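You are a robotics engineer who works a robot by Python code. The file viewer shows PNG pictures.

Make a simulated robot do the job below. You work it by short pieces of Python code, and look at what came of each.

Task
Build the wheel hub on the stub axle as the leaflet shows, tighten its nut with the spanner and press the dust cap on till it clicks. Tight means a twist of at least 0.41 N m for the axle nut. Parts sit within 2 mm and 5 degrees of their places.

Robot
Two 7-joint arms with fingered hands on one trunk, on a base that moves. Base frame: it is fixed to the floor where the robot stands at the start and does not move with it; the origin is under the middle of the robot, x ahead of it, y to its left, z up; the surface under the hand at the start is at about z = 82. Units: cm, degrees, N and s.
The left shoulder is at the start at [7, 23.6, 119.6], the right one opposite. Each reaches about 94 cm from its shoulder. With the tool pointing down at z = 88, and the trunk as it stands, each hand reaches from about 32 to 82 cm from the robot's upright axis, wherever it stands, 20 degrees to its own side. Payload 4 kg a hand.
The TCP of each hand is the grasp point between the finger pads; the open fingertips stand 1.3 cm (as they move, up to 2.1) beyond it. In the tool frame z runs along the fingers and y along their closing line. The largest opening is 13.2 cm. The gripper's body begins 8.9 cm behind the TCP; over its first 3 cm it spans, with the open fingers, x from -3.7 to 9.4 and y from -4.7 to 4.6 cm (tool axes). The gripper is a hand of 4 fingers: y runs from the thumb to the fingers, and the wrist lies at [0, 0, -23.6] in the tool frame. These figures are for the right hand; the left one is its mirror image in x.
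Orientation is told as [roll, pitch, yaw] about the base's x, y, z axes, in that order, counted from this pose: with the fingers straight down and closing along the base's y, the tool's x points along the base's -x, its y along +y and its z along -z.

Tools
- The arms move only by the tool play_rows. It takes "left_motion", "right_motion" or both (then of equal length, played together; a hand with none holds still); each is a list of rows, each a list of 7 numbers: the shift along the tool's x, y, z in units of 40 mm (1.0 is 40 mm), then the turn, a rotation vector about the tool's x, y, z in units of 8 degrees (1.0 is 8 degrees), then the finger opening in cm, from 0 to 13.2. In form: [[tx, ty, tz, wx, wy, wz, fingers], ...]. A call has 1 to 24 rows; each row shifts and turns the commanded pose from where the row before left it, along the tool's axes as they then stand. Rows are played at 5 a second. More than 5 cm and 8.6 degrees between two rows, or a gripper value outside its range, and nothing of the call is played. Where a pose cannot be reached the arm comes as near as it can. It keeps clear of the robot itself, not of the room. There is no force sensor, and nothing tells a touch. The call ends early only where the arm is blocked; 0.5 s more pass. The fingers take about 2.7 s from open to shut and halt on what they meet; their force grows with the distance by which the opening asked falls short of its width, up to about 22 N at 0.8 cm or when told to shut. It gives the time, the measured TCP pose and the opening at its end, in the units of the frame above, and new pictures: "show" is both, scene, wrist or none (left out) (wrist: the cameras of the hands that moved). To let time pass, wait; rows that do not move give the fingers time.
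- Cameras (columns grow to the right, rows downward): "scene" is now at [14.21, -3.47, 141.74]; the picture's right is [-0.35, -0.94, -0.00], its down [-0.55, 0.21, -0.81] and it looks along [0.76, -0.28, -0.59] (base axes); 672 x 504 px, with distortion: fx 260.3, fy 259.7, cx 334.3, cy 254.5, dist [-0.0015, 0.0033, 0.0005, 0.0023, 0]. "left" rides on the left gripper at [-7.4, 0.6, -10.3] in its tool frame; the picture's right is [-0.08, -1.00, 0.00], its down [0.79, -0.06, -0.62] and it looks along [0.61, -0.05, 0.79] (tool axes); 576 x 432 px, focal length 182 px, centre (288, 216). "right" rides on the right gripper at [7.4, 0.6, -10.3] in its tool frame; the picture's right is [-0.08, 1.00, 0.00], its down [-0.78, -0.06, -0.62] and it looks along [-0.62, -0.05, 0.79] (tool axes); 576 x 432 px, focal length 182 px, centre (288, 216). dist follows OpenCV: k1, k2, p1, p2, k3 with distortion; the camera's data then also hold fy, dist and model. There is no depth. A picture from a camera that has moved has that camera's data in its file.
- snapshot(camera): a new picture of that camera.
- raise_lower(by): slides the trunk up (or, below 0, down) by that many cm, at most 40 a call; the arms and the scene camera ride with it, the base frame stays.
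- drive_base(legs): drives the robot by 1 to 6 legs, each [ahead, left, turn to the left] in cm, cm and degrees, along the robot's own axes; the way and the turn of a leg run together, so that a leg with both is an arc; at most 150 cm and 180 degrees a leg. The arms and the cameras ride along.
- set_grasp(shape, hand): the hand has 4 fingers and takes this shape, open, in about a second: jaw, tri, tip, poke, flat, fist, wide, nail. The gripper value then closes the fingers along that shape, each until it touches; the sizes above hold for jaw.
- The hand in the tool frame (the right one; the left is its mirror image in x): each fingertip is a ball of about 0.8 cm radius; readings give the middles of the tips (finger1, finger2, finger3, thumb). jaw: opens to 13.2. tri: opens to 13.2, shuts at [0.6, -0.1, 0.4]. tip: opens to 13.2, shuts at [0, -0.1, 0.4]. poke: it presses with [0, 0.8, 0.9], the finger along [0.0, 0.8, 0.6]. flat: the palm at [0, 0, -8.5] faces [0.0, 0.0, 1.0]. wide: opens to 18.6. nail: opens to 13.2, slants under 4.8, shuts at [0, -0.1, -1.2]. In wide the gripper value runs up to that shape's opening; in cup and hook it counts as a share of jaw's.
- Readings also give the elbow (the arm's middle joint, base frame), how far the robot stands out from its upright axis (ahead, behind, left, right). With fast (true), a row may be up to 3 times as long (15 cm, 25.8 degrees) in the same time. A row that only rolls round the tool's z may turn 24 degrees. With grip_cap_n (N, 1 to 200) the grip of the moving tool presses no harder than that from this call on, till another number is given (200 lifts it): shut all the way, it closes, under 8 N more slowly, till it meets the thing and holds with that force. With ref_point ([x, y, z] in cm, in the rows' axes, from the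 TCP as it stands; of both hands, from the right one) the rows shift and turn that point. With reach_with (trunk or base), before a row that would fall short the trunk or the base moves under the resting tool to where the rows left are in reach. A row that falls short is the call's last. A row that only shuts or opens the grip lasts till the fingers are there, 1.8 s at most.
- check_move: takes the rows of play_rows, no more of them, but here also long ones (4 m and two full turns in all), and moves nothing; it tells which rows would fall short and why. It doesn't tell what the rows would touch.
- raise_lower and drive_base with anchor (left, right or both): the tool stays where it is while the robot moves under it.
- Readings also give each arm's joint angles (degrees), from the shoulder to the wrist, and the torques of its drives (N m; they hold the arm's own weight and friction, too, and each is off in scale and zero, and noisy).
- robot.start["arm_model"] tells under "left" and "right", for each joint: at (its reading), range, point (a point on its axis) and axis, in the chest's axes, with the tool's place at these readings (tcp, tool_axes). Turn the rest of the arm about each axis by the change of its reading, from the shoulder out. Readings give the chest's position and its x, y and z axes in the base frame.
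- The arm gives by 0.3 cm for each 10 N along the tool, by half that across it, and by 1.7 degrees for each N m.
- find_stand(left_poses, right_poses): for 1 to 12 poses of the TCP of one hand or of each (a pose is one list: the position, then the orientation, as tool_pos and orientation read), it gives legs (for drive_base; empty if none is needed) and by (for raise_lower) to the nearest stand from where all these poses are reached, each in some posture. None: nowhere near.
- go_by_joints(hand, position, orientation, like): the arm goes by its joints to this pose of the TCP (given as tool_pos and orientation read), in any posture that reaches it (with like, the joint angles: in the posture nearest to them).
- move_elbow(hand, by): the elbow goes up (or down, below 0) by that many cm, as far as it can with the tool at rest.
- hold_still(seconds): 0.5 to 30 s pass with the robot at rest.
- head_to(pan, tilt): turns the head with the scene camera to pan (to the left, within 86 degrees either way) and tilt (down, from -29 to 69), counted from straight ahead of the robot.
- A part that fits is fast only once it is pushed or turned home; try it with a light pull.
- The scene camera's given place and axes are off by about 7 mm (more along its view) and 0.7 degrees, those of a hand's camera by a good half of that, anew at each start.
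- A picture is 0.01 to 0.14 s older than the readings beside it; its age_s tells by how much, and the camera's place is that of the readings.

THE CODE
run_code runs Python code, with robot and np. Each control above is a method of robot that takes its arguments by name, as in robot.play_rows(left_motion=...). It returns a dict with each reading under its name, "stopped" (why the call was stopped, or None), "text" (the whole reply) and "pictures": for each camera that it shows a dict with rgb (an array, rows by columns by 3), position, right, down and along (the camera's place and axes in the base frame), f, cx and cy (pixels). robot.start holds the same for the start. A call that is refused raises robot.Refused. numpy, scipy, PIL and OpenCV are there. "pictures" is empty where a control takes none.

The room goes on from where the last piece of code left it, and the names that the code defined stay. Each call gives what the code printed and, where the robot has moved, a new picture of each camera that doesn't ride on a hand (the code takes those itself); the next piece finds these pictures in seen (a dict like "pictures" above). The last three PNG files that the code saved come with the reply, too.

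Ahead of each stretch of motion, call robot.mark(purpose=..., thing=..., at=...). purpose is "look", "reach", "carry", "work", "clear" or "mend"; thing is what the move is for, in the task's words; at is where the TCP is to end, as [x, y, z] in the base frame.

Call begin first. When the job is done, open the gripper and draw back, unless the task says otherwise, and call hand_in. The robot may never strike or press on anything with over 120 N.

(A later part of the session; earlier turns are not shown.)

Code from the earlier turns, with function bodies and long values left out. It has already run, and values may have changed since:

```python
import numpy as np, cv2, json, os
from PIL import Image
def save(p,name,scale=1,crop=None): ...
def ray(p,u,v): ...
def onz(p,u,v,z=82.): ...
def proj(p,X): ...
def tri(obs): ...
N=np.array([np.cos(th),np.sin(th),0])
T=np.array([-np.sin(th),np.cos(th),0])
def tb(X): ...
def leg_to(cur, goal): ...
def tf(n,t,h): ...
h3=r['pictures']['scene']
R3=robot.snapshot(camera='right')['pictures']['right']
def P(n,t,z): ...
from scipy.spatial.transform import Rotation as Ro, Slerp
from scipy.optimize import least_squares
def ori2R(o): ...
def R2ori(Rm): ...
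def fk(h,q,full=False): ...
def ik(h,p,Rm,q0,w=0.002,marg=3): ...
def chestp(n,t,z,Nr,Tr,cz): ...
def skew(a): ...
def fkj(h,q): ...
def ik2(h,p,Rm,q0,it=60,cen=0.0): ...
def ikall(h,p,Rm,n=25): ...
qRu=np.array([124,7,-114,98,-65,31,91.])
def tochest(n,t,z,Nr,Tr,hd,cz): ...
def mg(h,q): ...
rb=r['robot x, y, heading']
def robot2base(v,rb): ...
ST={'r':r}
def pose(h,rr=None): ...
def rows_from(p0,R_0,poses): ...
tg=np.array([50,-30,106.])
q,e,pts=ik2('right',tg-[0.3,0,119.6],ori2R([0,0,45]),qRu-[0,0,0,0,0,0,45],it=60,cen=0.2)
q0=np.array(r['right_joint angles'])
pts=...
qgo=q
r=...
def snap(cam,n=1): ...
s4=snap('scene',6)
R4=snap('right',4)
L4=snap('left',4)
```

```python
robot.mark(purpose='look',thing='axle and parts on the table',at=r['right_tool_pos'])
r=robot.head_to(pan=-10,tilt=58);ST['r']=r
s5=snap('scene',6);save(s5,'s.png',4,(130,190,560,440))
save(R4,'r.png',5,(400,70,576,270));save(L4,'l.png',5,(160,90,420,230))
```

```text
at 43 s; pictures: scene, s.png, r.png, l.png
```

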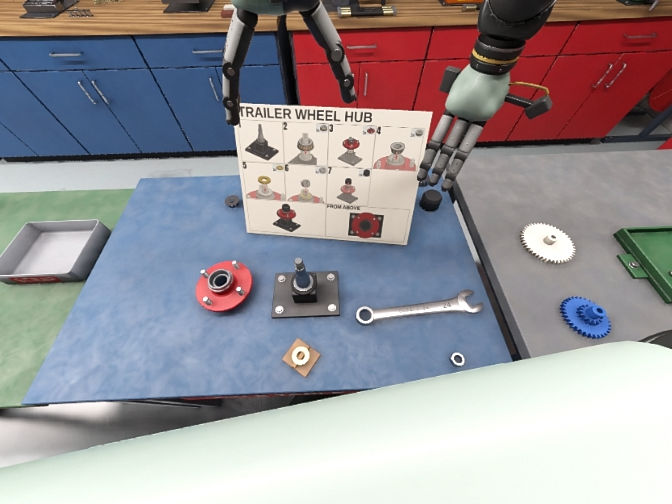

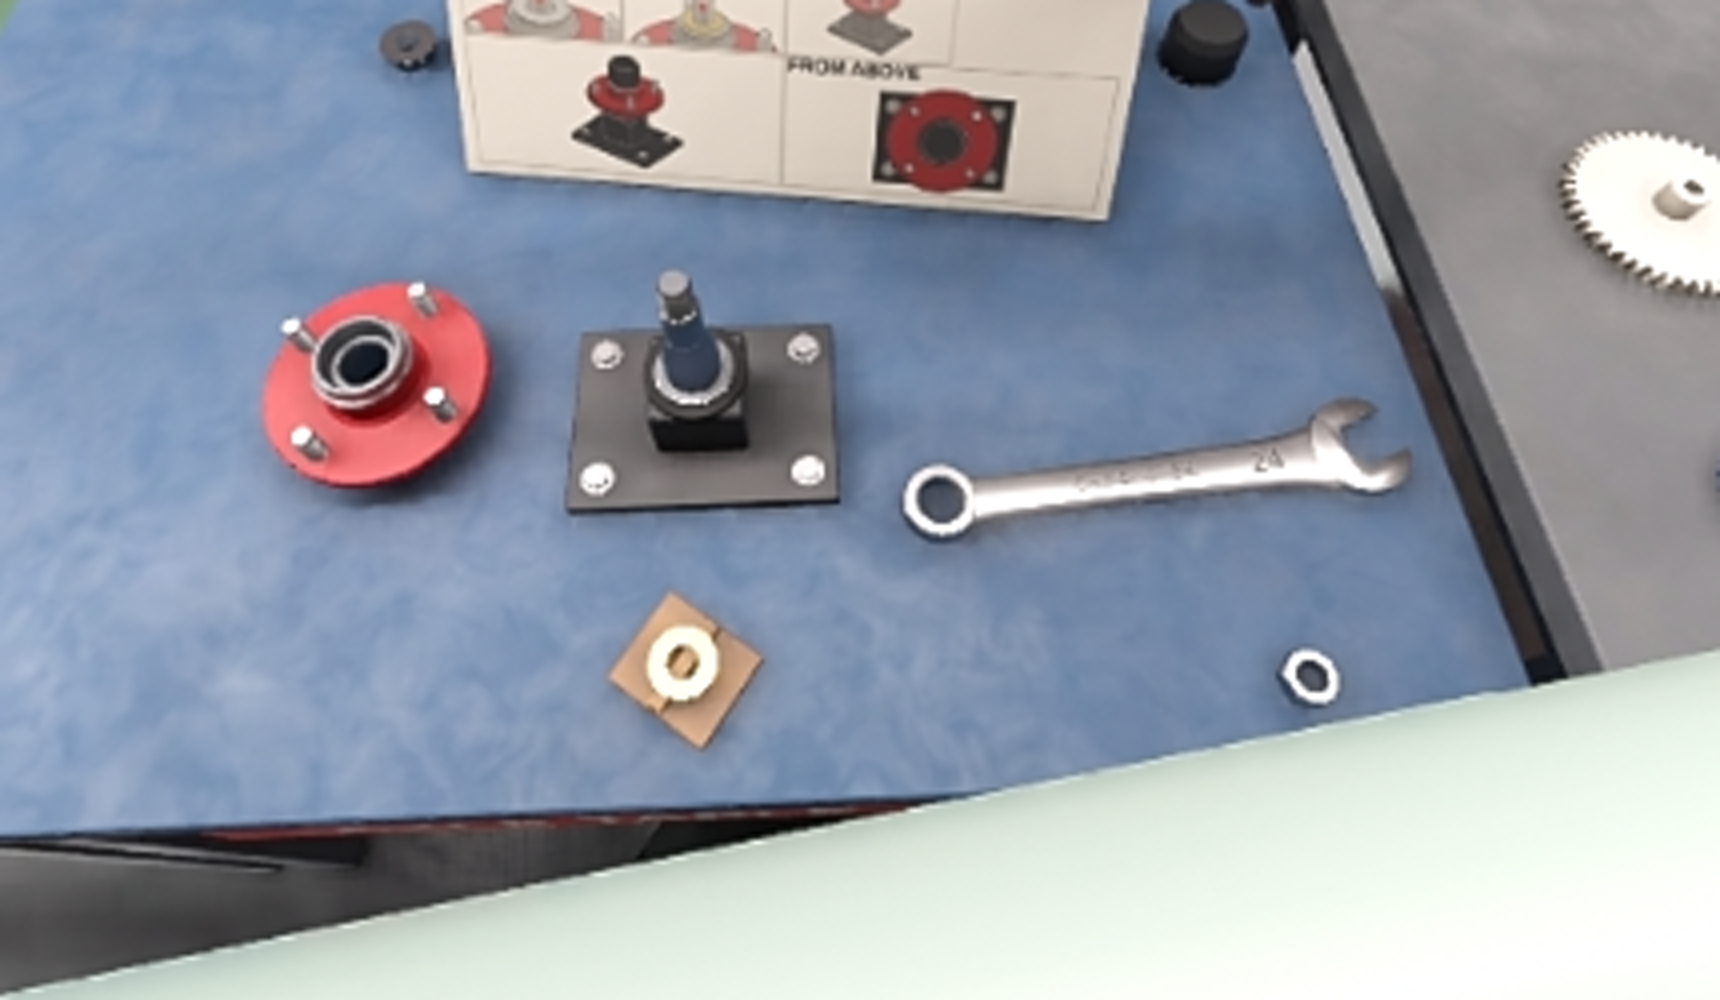

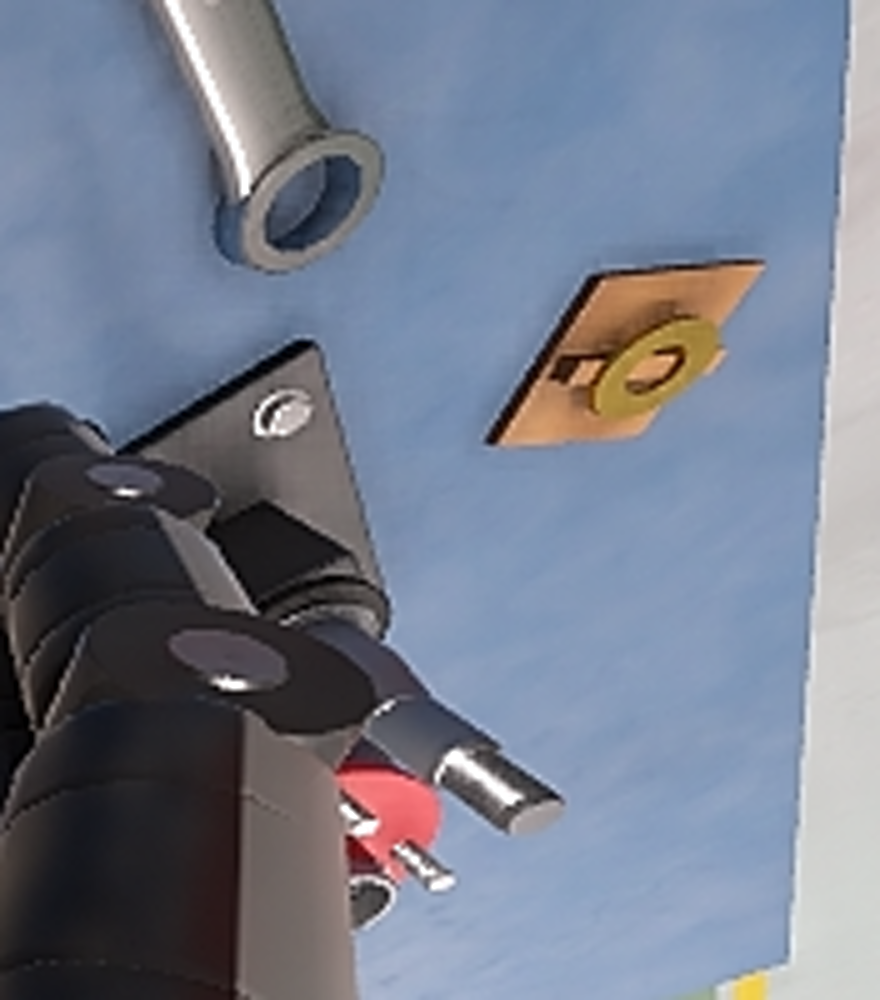

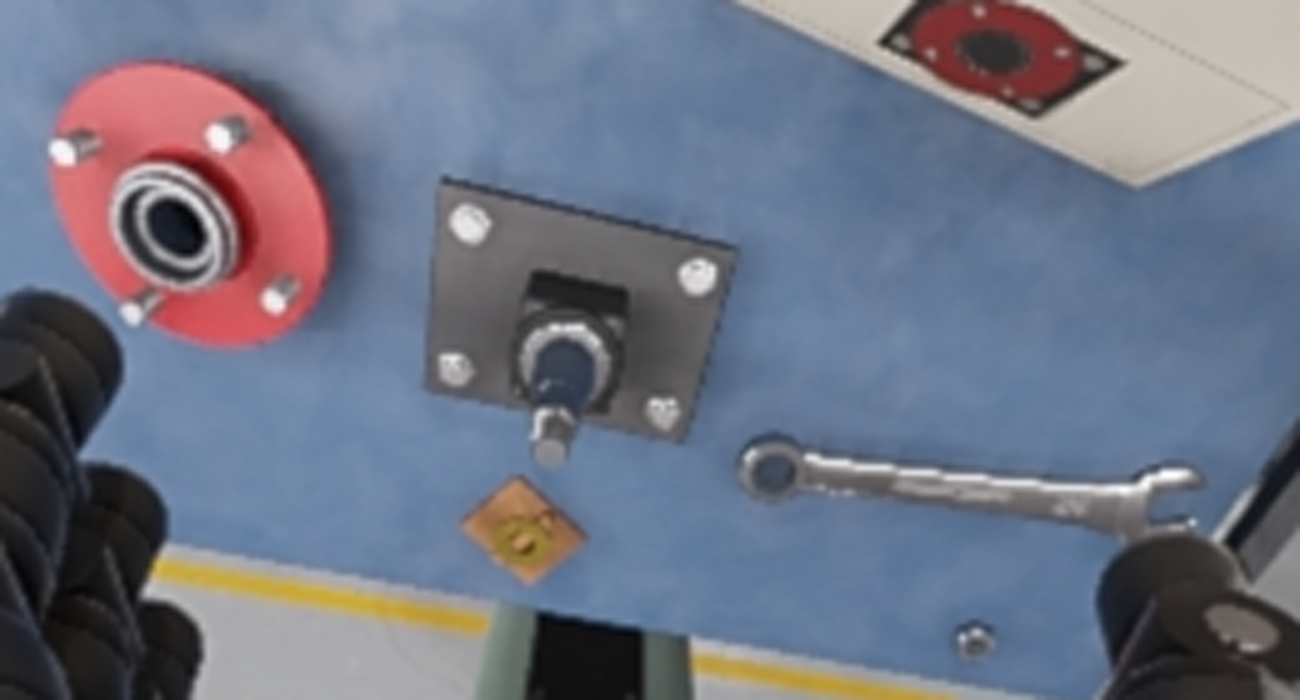

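```python
# work frame W: x = -N, y = -T, origin near the axle
RW=np.array([-N,-T,[0,0,1.]]);OW=97*N-1*T
def toW(X): return RW@(np.array(X,float)-OW)
def frW(X): return RW.T@np.array(X,float)+OW
def camW(p,cam):
    q=dict(p);q['position']=toW(p['position']);q['cam']=cam
    Rm=np.array([RW@np.array(p[k]) for k in('right','down','along')]);U_,_,V_=np.linalg.svd(Rm);Rm=U_@V_
    q['right'],q['down'],q['along']=Rm;return q
CAL={c:np.zeros(6) for c in('scene','left','right')}
def cal(p,c=None):
    c=CAL[p['cam']] if c is None else c
    q=dict(p);Rm=np.array([p['right'],p['down'],p['along']]).T
    q['position']=p['position']+Rm@c[:3];R2=Rm@Ro.from_rotvec(c[3:],degrees=True).as_matrix()
    q['right'],q['down'],q['along']=R2.T;return q
PICS={'s5':camW(s5,'scene'),'s4':camW(s4,'scene'),'L4':camW(L4,'left'),'R4':camW(R4,'right'),'R3':camW(R3,'right'),'h3':camW(h3,'scene')}
OBS={}
def add(pic,x0,y0,s,**k):
    for n,(U,V) in k.items(): OBS[(pic,n)]=np.array([x0+U/s,y0+V/s])
add('s5',130,190,4,pFL=(582,333),pFR=(831,325),pNL=(567,509),pNR=(839,500),bFL=(606,353),bFR=(803,347),bNL=(596,479),bNR=(807,470),top=(674,284),wF=(671,593),wL=(609,677),wR=(764,660),wN=(704,748),wash=(682,663),ring=(939,499),nut=(1311,676),nose=(360,360),sF=(417,292),sL=(291,327),sN=(303,437),sR=(435,399),lBL=(468,170),lBR=(1108,219),cap=(1208,22),small=(408,42))
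add('L4',160,90,5,pFL=(443,181),pFR=(738,249),pNL=(426,387),pNR=(684,440),bFL=(470,223),bFR=(697,276),bNL=(455,369),bNR=(662,411),top=(549,449),wF=(518,476),wL=(461,524),wR=(587,540),wN=(530,585),wash=(523,541),ring=(770,470),nut=(974,642),nose=(171,228),sF=(221,135),sL=(64,150),sN=(133,311),sR=(275,297),lBR=(1138,187))
add('L4',0,0,2,lBL=(415,86))
add('R4',400,70,5,pNR=(316,343),bNR=(287,413),top=(538,816),ring=(313,201),wash=(657,368),wF=(497,445),wR=(597,277),wN=(765,263),wL=(645,437))
add('R4',0,0,2,lBR=(638,257),cap=(443,294))
add('s4',215,230,7,lBL=(74,896),lBR=(1258,914),lTR=(1283,60))
add('s5',0,0,1,lTR=(433,112))
PTS={}
def BA(verbose=True,zprior={}):
    names=sorted({n for _,n in OBS if sum(1 for (_,m) in OBS if m==n)>=2})
    for n in names:
        if n not in PTS: PTS[n]=tri([(cal(PICS[p]),*OBS[(p,m)]) for (p,m) in OBS if m==n])[0]
    cams=list(CAL);byp={}
    for (p,n),uv in OBS.items():
        if n in names: byp.setdefault(p,[]).append((names.index(n),uv))
    def f(x):
        C={c:x[6*i:6*i+6] for i,c in enumerate(cams)};X=x[18:].reshape(-1,3);res=[]
        for p,l in byp.items():
            res.append(((proj(cal(PICS[p],C[PICS[p]['cam']]),X[[i for i,_ in l]])-np.array([u for _,u in l]))/PICS[p].get('sig',0.5)).ravel())
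        for c in cams: res.append(C[c]/(np.array([.5,.5,.8,.5,.5,.5]) if c=='scene' else np.array([.25,.25,.35,.3,.3,.3])))
        for n,(z,sg) in zprior.items(): res.append([(X[names.index(n),2]-z)/sg])
        return np.concatenate(res)
    s=least_squares(f,np.r_[np.concatenate([CAL[c] for c in cams]),np.concatenate([PTS[n] for n in names])],loss='soft_l1',f_scale=1.5)
    for i,c in enumerate(cams): CAL[c]=s.x[6*i:6*i+6]
    for i,n in enumerate(names): PTS[n]=s.x[18+3*i:21+3*i]
    sd=np.sqrt(np.diag(np.linalg.pinv(s.jac.T@s.jac)))
    print({c:CAL[c] for c in cams})
    if verbose:
        for i,n in enumerate(names):
            print(n,PTS[n],'sd',sd[18+3*i:21+3*i],{p:round(float(np.linalg.norm(proj(cal(PICS[p]),PTS[n])[0]-OBS[(p,m)])),1) for (p,m) in OBS if m==n})
BA()
```

```text
{'scene': array([-0.2 ,  0.01,  0.82,  0.44, -0.23,  0.5 ]), 'left': array([ 0.04,  0.17,  0.04, -0.22, -0.05, -0.06]), 'right': array([-0.11,  0.07,  0.2 ,  0.14, -0.04, -0.04])}
bFL [ 3.29  5.72 83.01] sd [0.27 0.31 0.52] {'s5': 0.1, 'L4': 0.1}
bFR [ 3.18 -5.86 82.91] sd [0.26 0.27 0.52] {'s5': 0.0, 'L4': 0.0}
bNL [-4.42  5.81 82.88] sd [0.28 0.31 0.52] {'s5': 0.1, 'L4': 0.2}
bNR [-4.5  -5.81 83.02] sd [0.26 0.26 0.47] {'s5': 0.1, 'L4': 0.6, 'R4': 0.3}
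cap [ 25.59 -34.73  85.41] sd [0.5  0.3  0.82] {'s5': 0.5, 'R4': 0.3}
lBL [17.87 16.07 82.4 ] sd [0.31 0.42 0.62] {'s5': 0.3, 'L4': 0.3, 's4': 0.3}
lBR [ 11.79 -25.64  82.48] sd [0.26 0.25 0.54] {'s5': 0.5, 'L4': 0.5, 'R4': 0.8, 's4': 0.3}
lTR [ 27.25 -28.2  107.96] sd [2.5  1.03 1.56] {'s4': 0.1, 's5': 0.1}
nose [ 1.4  18.34 87.08] sd [0.27 0.38 0.48] {'s5': 0.1, 'L4': 0.1}
nut [-16.24 -30.26  82.76] sd [0.28 0.29 0.57] {'s5': 0.1, 'L4': 0.2}
pFL [ 4.84  7.25 82.76] sd [0.27 0.33 0.53] {'s5': 0.3, 'L4': 0.3}
pFR [ 4.8  -7.6  82.51] sd [0.27 0.26 0.52] {'s5': 0.0, 'L4': 0.0}
pNL [-5.95  7.33 82.58] sd [0.28 0.32 0.52] {'s5': 0.2, 'L4': 0.2}
pNR [-6.1  -7.48 82.53] sd [0.26 0.26 0.47] {'s5': 0.0, 'L4': 0.2, 'R4': 0.1}
ring [ -6.62 -12.87  83.18] sd [0.26 0.24 0.46] {'s5': 0.5, 'L4': 0.6, 'R4': 0.4}
sF [ 5.7  15.97 86.88] sd [0.27 0.37 0.49] {'s5': 0.0, 'L4': 0.0}
sL [ 3.69 22.6  87.  ] sd [0.28 0.42 0.5 ] {'s5': 0.1, 'L4': 0.1}
sN [-2.95 20.53 86.98] sd [0.28 0.4  0.48] {'s5': 0.1, 'L4': 0.1}
sR [-0.95 14.   86.68] sd [0.27 0.35 0.48] {'s5': 0.0, 'L4': 0.0}
top [-0.65 -0.08 96.99] sd [0.23 0.26 0.35] {'s5': 0.3, 'L4': 0.4, 'R4': 0.3}
wF [-10.62   1.59  82.15] sd [0.28 0.29 0.49] {'s5': 0.1, 'L4': 0.0, 'R4': 0.0}
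wL [-14.66   4.6   82.37] sd [0.29 0.3  0.5 ] {'s5': 0.2, 'L4': 0.2, 'R4': 0.2}
wN [-18.12  -0.2   82.26] sd [0.3  0.28 0.49] {'s5': 0.2, 'L4': 0.6, 'R4': 0.2}
wR [-14.08  -3.17  81.97] sd [0.29 0.27 0.48] {'s5': 0.4, 'L4': 0.7, 'R4': 0.4}
wash [-14.4    0.73  83.32] sd [0.28 0.29 0.48] {'s5': 0.4, 'L4': 0.3, 'R4': 0.2}
at 43 s; pictures: none, as the robot has not moved
```

```python
def circ(c,rad,n=72,nrm=None):
    a=np.linspace(0,2*np.pi,n+1);C=np.stack([rad*np.cos(a),rad*np.sin(a),0*a],1)
    if nrm is not None: C=C@Ro.align_vectors([nrm],[[0,0,1]])[0].as_matrix().T
    return np.array(c)+C
def view(p,name,crop,s,curves=(),pts=(),grid=False,gain=1.0,gam=1.0):
    p=PICS[p] if isinstance(p,str) else p;pc=cal(p)
    x0,y0,x1,y1=[int(v) for v in crop];x0=max(x0,0);y0=max(y0,0)
    a=cv2.resize(p['rgb'][y0:y1,x0:x1],None,fx=s,fy=s,interpolation=cv2.INTER_CUBIC)
    a=np.ascontiguousarray(np.clip(255*(gain*a/255.)**gam,0,255).astype(np.uint8))
    cols=[(0,255,0),(255,0,255),(255,255,0),(0,255,255),(255,128,0),(255,0,0)]
    for i,cu in enumerate(curves):
        uv=(proj(pc,cu)-[x0,y0])*s-0.5;cv2.polylines(a,[np.round(uv*16).astype(np.int32)],False,cols[i%6],1,cv2.LINE_AA,4)
    for X in pts:
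        uv=(proj(pc,X)[0]-[x0,y0])*s-0.5;cv2.drawMarker(a,tuple(int(round(v)) for v in uv),(255,0,0),cv2.MARKER_CROSS,12,1)
    if name: Image.fromarray(a).save(name)
    print(name,'origin',x0,y0,'scale',s);return a
def around(p,X,w,h=None):
    p=PICS[p] if isinstance(p,str) else p;u,v=proj(cal(p),X)[0];h=h or w;return (u-w,v-h,u+w,v+h)
view('R4','a.png',(170,115,260,200),12,gam=0.7)
view('R4','b.png',(440,160,530,260),11,gam=0.7)
view('s5','c.png',(185,245,345,325),9,gam=0.7)
```

```text
a.png origin 170 115 scale 12
b.png origin 440 160 scale 11
c.png origin 185 245 scale 9
at 43 s; pictures: a.png, b.png, c.png
```

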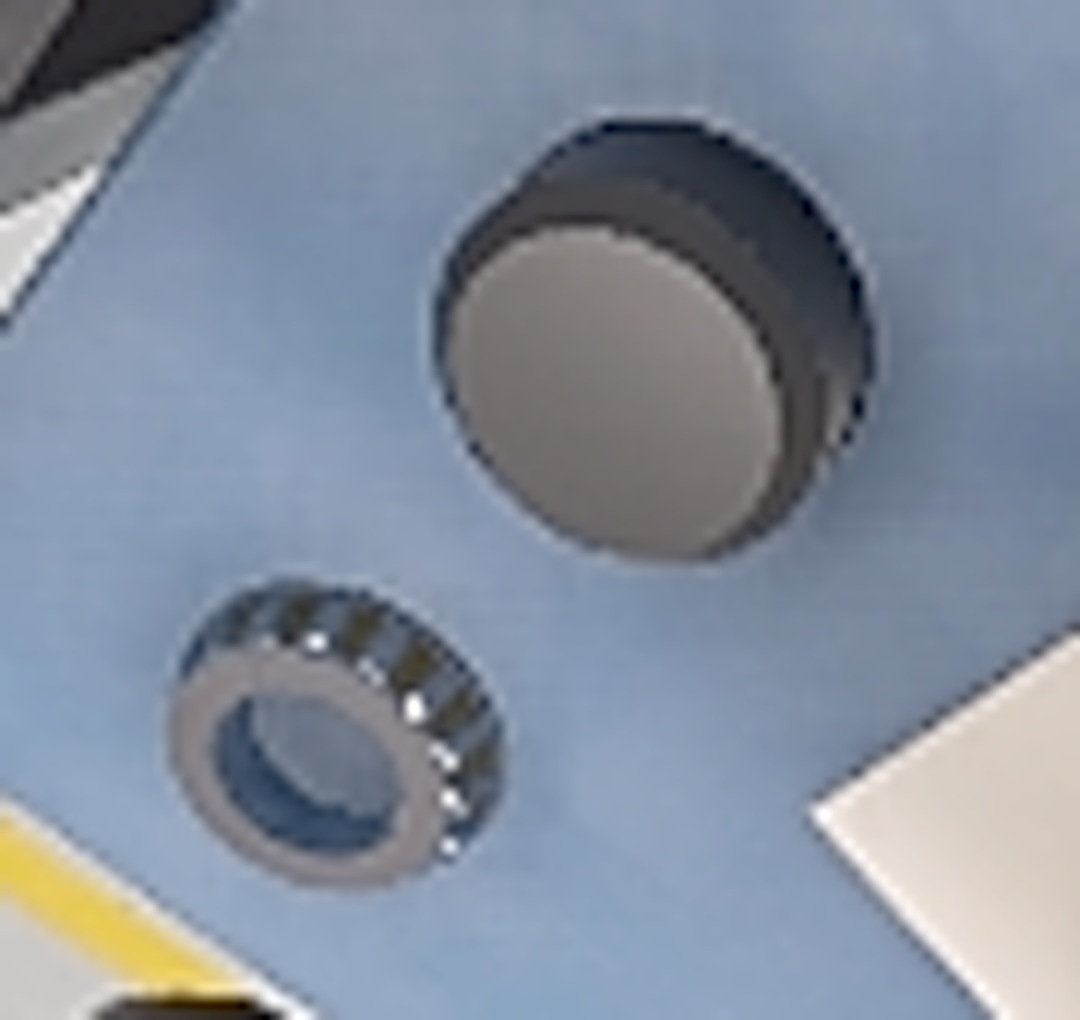

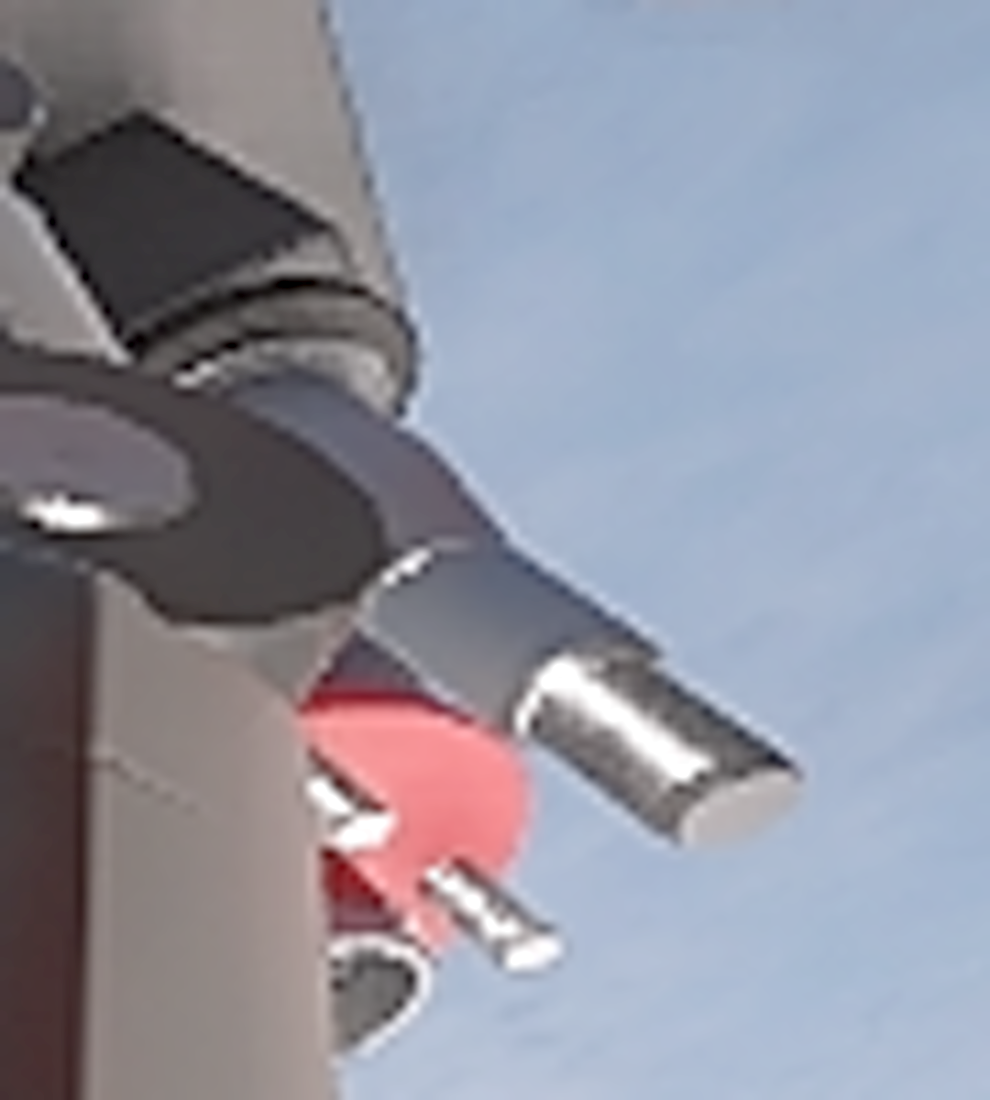

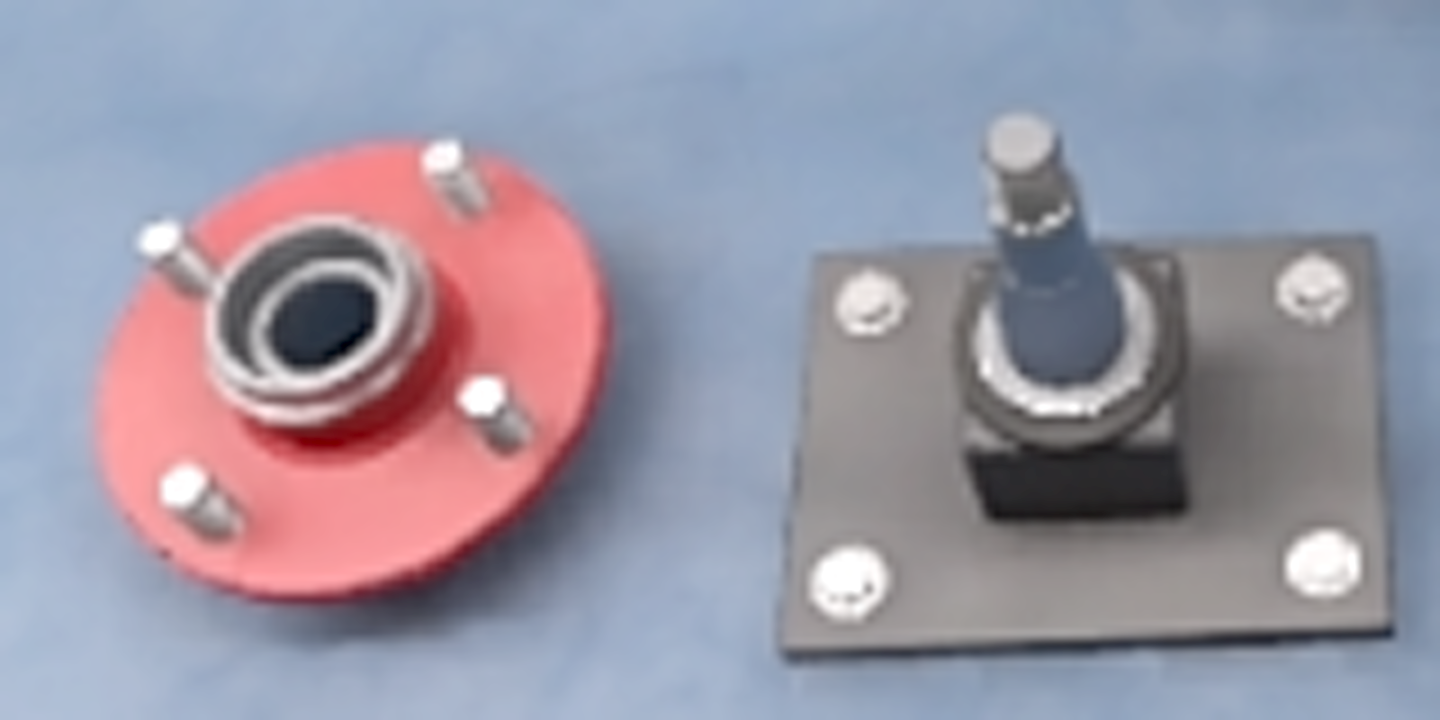

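```python
def fitcirc(sets,z=None,c=None,rad=None,init=None):
    # sets: list of (pic,(x0,y0,s),[(U,V)..]); any of z,c,rad may be fixed
    rays=[]
    for p,(x0,y0,s),l in sets:
        pc=cal(PICS[p] if isinstance(p,str) else p)
        for U,V in l: rays.append(ray(pc,x0+U/s,y0+V/s))
    z0=z if z is not None else init
    P0=np.array([o+d*(z0-o[2])/d[2] for o,d in rays]);c0=P0.mean(0)[:2] if c is None else np.array(c[:2])
    x0=np.r_[c0,z0,rad or np.mean(np.linalg.norm(P0[:,:2]-c0,axis=1))];free=np.array([c is None,c is None,z is None,rad is None])
    def f(v):
        x=x0.copy();x[free]=v;Pz=np.array([o+d*(x[2]-o[2])/d[2] for o,d in rays]);return np.linalg.norm(Pz[:,:2]-x[:2],axis=1)-x[3]
    s=least_squares(f,x0[free]);x=x0.copy();x[free]=s.x;return x,round(float(np.std(s.fun)),3)
A=(170,115,12)
bot=fitcirc([('R4',A,[(180,672),(230,600),(300,578),(380,595),(450,650),(497,725),(500,790),(475,835)])],z=82.05);print('big bottom',bot)
print('big top',fitcirc([('R4',A,[(170,720),(200,660),(260,645),(340,665),(410,725),(445,800),(420,865),(350,886),(260,865),(195,800)])],c=bot[0],init=83.5))
print('big bore',fitcirc([('R4',A,[(215,745),(235,705),(280,692),(345,715),(395,775),(395,825),(340,855),(265,835),(225,790)])],c=bot[0],init=83.5))
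cb=fitcirc([('R4',A,[(560,150),(610,122),(680,122),(760,160),(835,240),(875,330),(868,400)])],z=82.05);print('cap bottom',cb)
print('cap top',fitcirc([('R4',A,[(447,340),(475,268),(540,230),(620,228),(700,275),(765,360),(785,440),(755,525),(680,562),(570,545),(490,465)])],c=cb[0],init=85.5))
print('cap shoulder',fitcirc([('R4',A,[(432,320),(450,250),(520,188),(620,180),(720,220),(800,310),(832,410),(800,510)])],c=cb[0],init=85))
B=(440,160,11);AX=PTS['top'].copy()
print('thread top',fitcirc([('R4',B,[(678,835),(700,795),(750,772),(798,772),(790,810),(735,843)])],z=AX[2]))
print('step',fitcirc([('R4',B,[(518,725),(535,685),(575,655),(620,648),(662,655)])],c=AX,init=94.5))
print('seat end',fitcirc([('R4',B,[(360,620),(400,568),(445,543),(495,538)])],c=AX,init=92.5))
Cc=(185,245,9)
print('shoulder in',fitcirc([('s5',Cc,[(1003,335),(1020,375),(1062,388),(1105,372),(1125,330)])],c=AX,init=87.5))
print('shoulder out',fitcirc([('s5',Cc,[(975,345),(1000,395),(1065,417),(1130,390),(1155,330),(1130,275)])],c=AX,init=87.5))
print('seal',fitcirc([('s5',Cc,[(953,345),(985,420),(1065,447),(1150,420),(1187,340),(1160,270)])],c=AX,init=87.5))
Lc=(160,90,5)
fl=fitcirc([('s5',Cc,[(96,420),(130,300),(250,185),(400,138),(530,175),(605,290),(570,440),(430,565),(290,597),(150,545)]),('L4',Lc,[(50,150),(75,90),(150,62),(240,92),(305,160),(328,240),(295,320),(220,345),(80,260)])],init=85);print('flange',fl)
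print('nose',fitcirc([('s5',Cc,[(208,320),(240,255),(320,215),(395,235),(418,290),(380,360),(290,398),(225,375)])],c=fl[0],init=87))
print('nose in',fitcirc([('s5',Cc,[(222,320),(250,262),(320,227),(385,243),(402,290),(370,350),(290,383),(238,365)])],c=fl[0],init=87))
print('hub bore',fitcirc([('s5',Cc,[(268,335),(290,295),(340,275),(378,305),(355,355),(305,370)])],c=fl[0],init=86))
```

```text
big bottom (array([ 35.34, -34.43,  82.05,   2.61]), 0.035)
big top (array([ 35.34, -34.43,  83.63,   2.15]), 0.045)
big bore (array([ 35.34, -34.43,  83.75,   1.45]), 0.048)
cap bottom (array([ 25.68, -34.62,  82.05,   2.82]), 0.042)
cap top (array([ 25.68, -34.62,  85.57,   2.28]), 0.05)
cap shoulder (array([ 25.68, -34.62,  84.81,   2.73]), 0.02)
thread top (array([-0.63, -0.1 , 96.99,  0.71]), 0.029)
step (array([-0.65, -0.08, 94.68,  0.86]), 0.051)
seat end (array([-0.65, -0.08, 92.29,  1.01]), 0.03)
shoulder in (array([-0.65, -0.08, 88.53,  1.44]), 0.027)
shoulder out (array([-0.65, -0.08, 88.39,  2.11]), 0.014)
seal (array([-0.65, -0.08, 88.04,  2.76]), 0.072)
flange (array([ 1.37, 18.23, 84.88,  6.27]), 0.069)
nose (array([ 1.37, 18.23, 87.61,  2.48]), 0.055)
nose in (array([ 1.37, 18.23, 87.65,  2.12]), 0.064)
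hub bore (array([ 1.37, 18.23, 86.72,  1.3 ]), 0.021)
at 43 s; pictures: none, as the robot has not moved
```

```python
from scipy.interpolate import PchipInterpolator
def poseW(h,rr=None):
    p,Rm=pose(h,rr);return toW(p),RW@Rm
def oW(yaw,pitch=0,roll=0): return ori2R([roll,pitch,yaw])
def status(rr=None):
    rr=rr or ST['r']
    for h in('left','right'):
        p,Rm=poseW(h,rr);print(h,p,R2ori(Rm),'gap',rr[h+'_finger_gap'],'q',rr[h+'_joint angles'],'elbow',toW(rr[h+'_elbow']))
    b=rr['robot x, y, heading'];print('base',toW([b[0],b[1],0])[:2],round((b[2]-151.6+180)%360-180,1),'chest z',rr['chest position'][2],'t',rr['time_s'],'stopped',rr['stopped'])
def path(start,wps,vmax=3.5,wmax=7.0,n=None,ease=True):
    # start=(p,R,g); wps=[(p,R,g)...] ; smooth path sampled into poses
    W=[start]+list(wps);Ps=np.array([w[0] for w in W],float);G=np.array([w[2] for w in W],float)
    Rs=Ro.from_matrix(np.array([w[1] for w in W]))
    seg=[max(np.linalg.norm(Ps[i+1]-Ps[i])/vmax,np.degrees((Rs[i+1]*Rs[i].inv()).magnitude())/wmax,1e-3) for i in range(len(W)-1)]
    s=np.r_[0,np.cumsum(seg)];fp=PchipInterpolator(s,Ps);sl=Slerp(s,Rs)
    n0=n or max(1,int(np.ceil(s[-1]*(1.15 if ease else 1))))
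    for nn in range(n0,200):
        u=np.arange(nn+1)/nn
        if ease and nn>=4:
            v=np.minimum(1,np.minimum(np.arange(nn)+0.9,nn-np.arange(nn)-0.3)/2.2);u=np.r_[0,np.cumsum(v)]/v.sum()
        t=np.clip(u*s[-1],0,s[-1]);PP=fp(t);RR=sl(t)
        if np.linalg.norm(np.diff(PP,axis=0),axis=1).max()<4.9 and np.degrees((RR[1:]*RR[:-1].inv()).magnitude()).max()<8.5: break
    return [(PP[i],RR[i].as_matrix(),float(np.interp(t[i],s,G))) for i in range(1,nn+1)]
GR={'left':13.2,'right':13.2};CMD={}
def mk(h,wps,frm=None,**k):
    p,Rm=frm or poseW(h);ps=path((p,Rm,GR[h]),wps,**k);return rows_from(p,Rm,ps),ps
def chk(h,wps,**k):
    rows,ps=mk(h,wps,**k);print(len(rows),'rows')
    if len(rows)>24:
        idx=np.unique(np.round(np.linspace(0,len(ps)-1,24)).astype(int));rows=rows_from(*poseW(h),[ps[i] for i in idx])
    print(robot.check_move(**{h+'_motion':rows})['text'])
def play(h,rows,ps=None,**k):
    for i in range(0,len(rows),24):
        rr=robot.play_rows(**{h+'_motion':rows[i:i+24]},**k);ST['r']=rr;GR[h]=rows[i:i+24][-1][6]
        if rr['stopped']: print('STOPPED',rr['stopped']);break
    if ps: CMD[h]=(ps[-1][0].copy(),ps[-1][1].copy())
    ex=[l for l in rr['text'].split('\n') if l.split(':')[0] not in robot.start and l.split(':')[0] not in rr]
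    if ex: print('NOTE',ex)
    return rr
def go(h,wps,frm=None,vmax=3.5,wmax=7.0,n=None,ease=True,**k):
    rows,ps=mk(h,wps,frm=frm,vmax=vmax,wmax=wmax,n=n,ease=ease);return play(h,rows,ps,**k)
def chestW(rr=None):
    rr=rr or ST['r'];return toW(rr['chest position']),RW@np.array(rr['chest axes']).T
def simq(h,ps,q=None,cen=0.1):
    c,Rc=chestW();q=np.array(ST['r'][h+'_joint angles']) if q is None else q;out=[]
    for p,Rm,g in ps:
        q,e,pts=ik2(h,Rc.T@(p-c),Rc.T@Rm,q,it=16,cen=cen);out.append((q.copy(),e,pts@Rc.T+c))
    return out
status()
o,d=ray(cal(PICS['s4']),*OBS[('s4','lTR')]);e=PTS['lBL']-PTS['lBR'];e/=np.linalg.norm(e)
LTR=o+d*((PTS['lBR']-o)@e)/(d@e);LTL=LTR+PTS['lBL']-PTS['lBR'];print('leaflet top',LTR,LTL)
def segd(X,a,b): t=np.clip((X-a)@(b-a)/((b-a)@(b-a)),0,1);return np.linalg.norm(X-a-t*(b-a))
BIG=np.array([35.34,-34.43,82.])
wps=[(np.array([22,-37,101.]),oW(35),9),(np.array([32.5,-36,92.]),oW(20),8),(BIG+[0,0,6],oW(20),7.5),(BIG+[0,0,1.5],oW(20),7.5)]
chk('right',wps)
rows,ps=mk('right',wps)
for (q,e,pts),pp in zip(simq('right',ps),ps): print(pp[0],np.round(q),round(e,2),pts[3],pts[4],pts[5],round(min(segd(LTR,pts[3],pts[4]),segd(LTR,pts[4],pts[5]),segd(LTR,pts[5],pp[0])),1))
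```

```text
left [  9.82  -1.69 120.21] [0.1 0.1 7.7] gap 13.18 q [150.5, -1.1, -121.6, 82.1, -69.9, 64.0, -102.9] elbow [-15.71  17.13 148.94]
right [ 15.64 -29.09 105.96] [-0.2  0.  52.8] gap 13.17 q [140.0, 43.8, -128.9, 105.6, -80.4, 32.0, 7.4] elbow [ -6.68 -48.39 138.77]
base [-38.6   -6.07] 7.8 chest z 119.47 t 43.1 stopped None
leaflet top [ 26.06 -27.67 108.75] [ 32.14  14.04 108.67]
12 rows
every row is in reach
right fingertips at the last pose, as now bent (base frame): [[71.4, -7.6, 83.0], [69.1, -7.2, 83.0], [66.8, -6.9, 83.0], [71.2, 7.5, 83.1]]
[ 16.31 -30.52 105.47] [ 140.   44. -131.  103.  -80.   31.    7.] 0.0 [ -6.6  -48.54 138.38] [ 12.79 -28.24 135.78] [ 16.25 -30.48 129.11] 10.2
[ 17.82 -33.36 104.32] [ 138.   46. -133.  100.  -80.   30.    6.] 0.0 [ -6.45 -49.35 137.31] [ 14.7  -30.88 134.75] [ 17.78 -33.33 127.96] 10.0
[ 19.73 -35.88 102.82] [ 135.   47. -134.   94.  -80.   28.    5.] 0.0 [ -5.75 -49.68 136.01] [ 17.03 -33.27 133.36] [ 19.71 -35.87 126.46] 10.4
[ 21.8  -36.99 101.16] [ 131.   46. -133.   89.  -80.   27.    7.] 0.0 [ -4.42 -49.14 134.78] [ 19.38 -34.33 131.76] [ 21.8  -36.99 124.79] 10.2
[ 24.17 -36.94  99.29] [ 126.   44. -132.   83.  -78.   27.    8.] 0.0 [ -2.57 -47.77 133.51] [ 21.9  -34.23 129.93] [ 24.17 -36.95 122.93] 9.5
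[ 26.86 -36.76  97.18] [ 120.   41. -130.   75.  -77.   27.    9.] 0.0 [ -0.49 -45.86 131.91] [ 24.73 -33.92 127.81] [ 26.86 -36.76 120.82] 9.1
[ 29.58 -36.47  94.9 ] [ 115.   36. -129.   65.  -76.   28.    9.] 0.0 [  1.61 -43.49 129.93] [ 27.57 -33.43 125.49] [ 29.58 -36.47 118.54] 9.5
[ 32.03 -36.09  92.52] [ 109.   32. -129.   55.  -75.   29.    9.] 0.0 [  3.5  -40.75 127.61] [ 30.15 -32.77 123.01] [ 32.03 -36.09 116.16] 10.3
[ 34.36 -35.11  90.06] [ 103.   25. -130.   42.  -75.   33.    5.] 0.0 [  5.28 -36.89 124.79] [ 32.55 -31.28 120.3 ] [ 34.36 -35.11 113.7 ] 11.1
[ 35.34 -34.43  87.25] [  98.   21. -130.   34.  -73.   35.    3.] 0.0 [  6.09 -34.48 122.09] [ 33.57 -30.33 117.33] [ 35.34 -34.43 110.88] 10.3
[ 35.34 -34.43  84.66] [  95.   21. -129.   32.  -72.   33.    3.] 0.0 [  6.23 -34.12 120.26] [ 33.66 -30.46 114.85] [ 35.34 -34.43 108.29] 8.3
[ 35.34 -34.43  83.5 ] [  93.   20. -128.   30.  -72.   33.    2.] 0.0 [  6.29 -33.78 119.32] [ 33.73 -30.49 113.73] [ 35.34 -34.43 107.14] 7.3
at 43 s; pictures: scene
```

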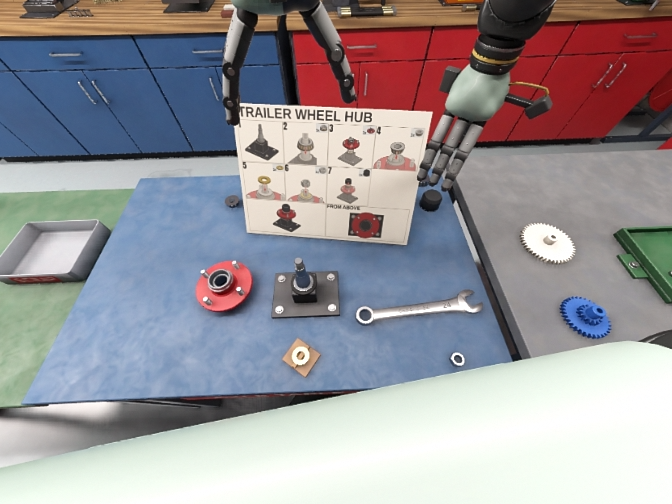

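```python
def go2(wl,wr,fl=None,fr=None,vmax=3.5,wmax=7.0,**k):
    n=max(len(mk('left',wl,frm=fl,vmax=vmax,wmax=wmax)[0]),len(mk('right',wr,frm=fr,vmax=vmax,wmax=wmax)[0]))
    (a,pa),(b,pb)=mk('left',wl,frm=fl,n=n,vmax=vmax,wmax=wmax),mk('right',wr,frm=fr,n=n,vmax=vmax,wmax=wmax);assert len(a)==len(b)
    for i in range(0,n,24):
        rr=robot.play_rows(left_motion=a[i:i+24],right_motion=b[i:i+24],**k);ST['r']=rr;GR['left']=a[i:i+24][-1][6];GR['right']=b[i:i+24][-1][6]
        if rr['stopped']: print('STOPPED',rr['stopped']);break
    CMD['left']=pa[-1][:2];CMD['right']=pb[-1][:2]
    ex=[l for l in rr['text'].split('\n') if l.split(':')[0] not in rr]
    if ex: print('NOTE',ex)
    return rr
def mark(purpose,thing,pW): robot.mark(purpose=purpose,thing=thing,at=[round(float(v),1) for v in frW(pW)])
def shot(name,cam,n=4):
    PICS[name]=camW(snap(cam,n),cam)
    if cam!='scene': PICS[name]['tool']=poseW(cam)
    return PICS[name]
HUB=np.array([1.37,18.25,82.])
wl=[(np.array([4,12,109.]),oW(25),15.5),(HUB+[0,0,16],oW(40),15.5)]
wr=[(np.array([22,-37.5,101.]),oW(35),9),(np.array([32,-36.5,93.]),oW(20),8),(BIG+[0,0,6.5],oW(20),7.5)]
mark('reach','inner bearing (right hand), hub (left hand)',wr[-1][0])
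ST['r']=robot.set_grasp(shape='wide',hand='left');GR['left']=18.6;print(ST['r']['left_fingertips'],ST['r']['left_finger_gap'])
chk('left',wl)
r=go2(wl,wr);status();print(r['left_fingertips'],r['right_fingertips'])
shot('s6','scene');shot('R6','right');shot('L6','left')
view('R6','a.png',(0,0,576,432),2,[circ(BIG+[0,0,1.65],2.15),circ(BIG+[0,0,1.65],1.45),circ(BIG,2.6)])
view('L6','b.png',(0,0,576,432),2,[circ(HUB+[0,0,2.88],6.27),circ(HUB+[0,0,5.6],2.48),circ(AX,.71)])
view('s6','c.png',(300,0,672,260),3,pts=[LTR])
```

```text
[[-2.32, 10.05, -1.16], [0.03, 10.08, -1.01], [2.34, 10.15, -1.11], [0.01, -10.14, -1.46]] 18.49
11 rows
every row is in reach
left fingertips at the last pose, as now bent (base frame): [[74.7, -73.0, 99.1], [77.0, -72.6, 99.1], [79.2, -72.1, 99.1], [72.9, -52.8, 99.6]]
left [ 1.32 18.62 98.03] [ 0.3  0.  39.9] gap 15.27 q [134.9, 38.6, -126.2, 127.6, -65.3, 23.4, -64.7] elbow [-15.89  40.18 138.88]
right [ 35.32 -34.36  88.47] [ 0.1  0.  19.9] gap 7.59 q [102.4, 22.7, -135.7, 41.9, -69.1, 37.5, 9.5] elbow [  5.63 -35.87 124.59]
base [-38.6   -6.06] 7.8 chest z 119.72 t 47.2 stopped None
[[-2.31, 8.56, -0.21], [-0.02, 8.44, -0.2], [2.28, 8.55, -0.19], [0.05, -8.72, -0.31]] [[2.31, 4.66, 0.44], [0.0, 4.58, 0.51], [-2.25, 4.57, 0.44], [-0.01, -4.73, 0.27]]
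a.png origin 0 0 scale 2
b.png origin 0 0 scale 2
c.png origin 300 0 scale 3
at 47 s; pictures: scene, a.png, b.png, c.png
```

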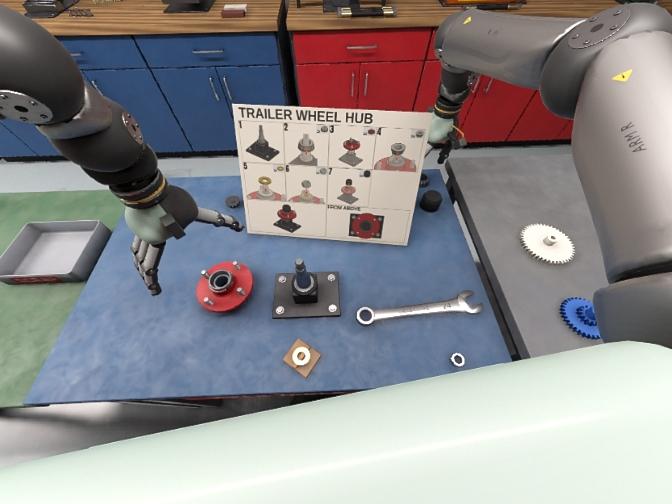

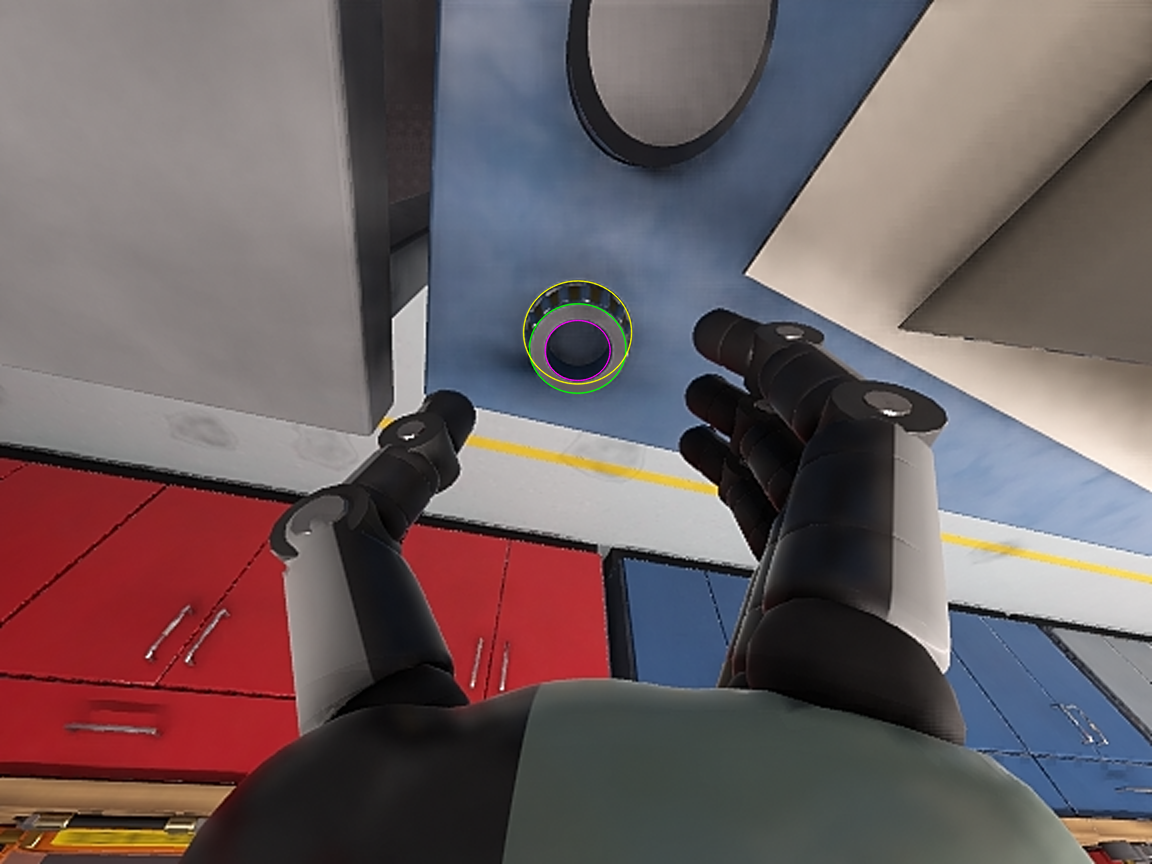

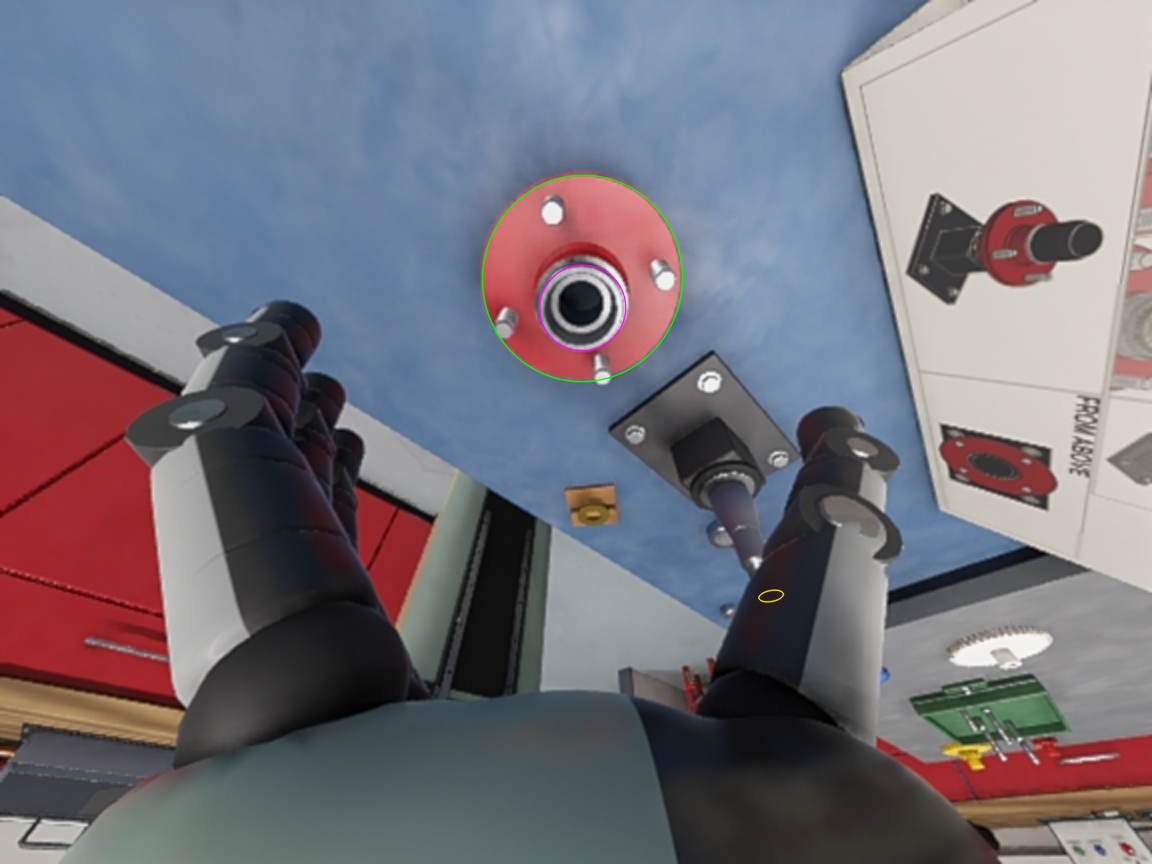

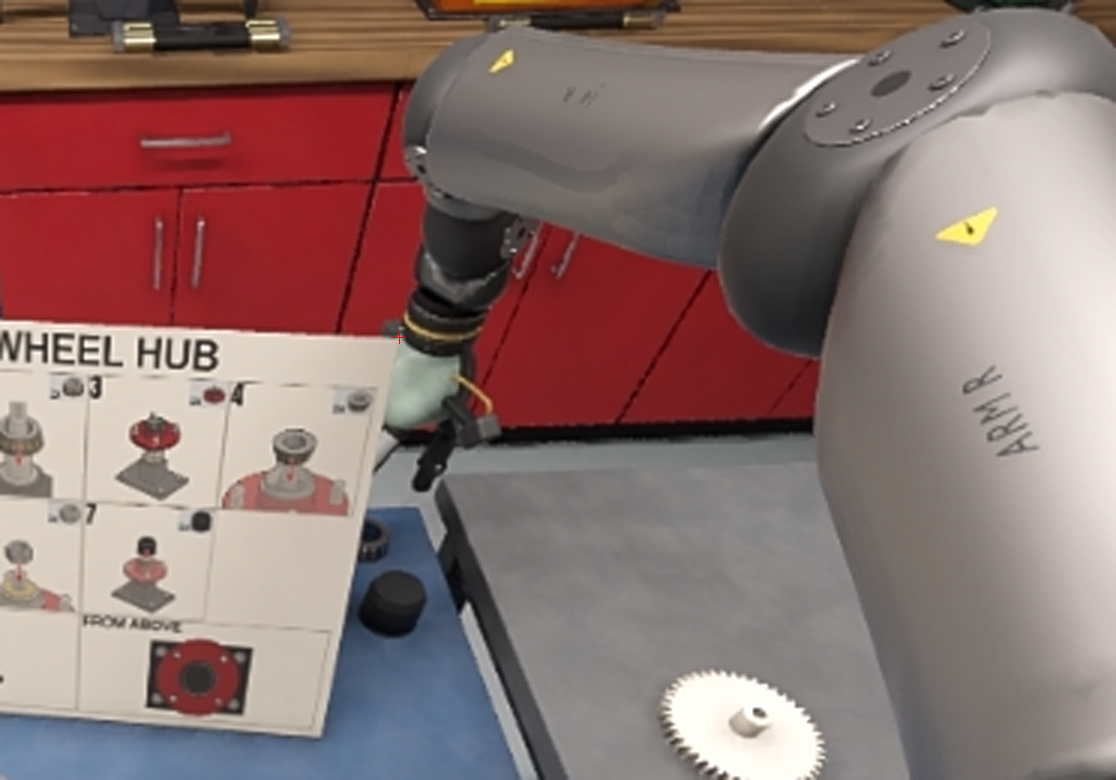

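```python
view('R6','a.png',(240,115,400,215),8,gam=0.7)
view('L6','b.png',(230,80,410,300),6,gam=0.8)
pc=cal(PICS['R6'])
for z in (85,87): print(z,onz(pc,170,0,z),onz(pc,186,216,z))
print(onz(pc,220,0,82),onz(pc,213,195,82))
```

```text
a.png origin 240 115 scale 8
b.png origin 230 80 scale 6
85 [ 27.21 -42.85  85.  ] [ 41.33 -42.94  85.  ]
87 [ 27.39 -41.91  87.  ] [ 39.45 -41.99  87.  ]
[ 26.13 -41.35  82.  ] [ 40.38 -41.42  82.  ]
at 47 s; pictures: a.png, b.png
```

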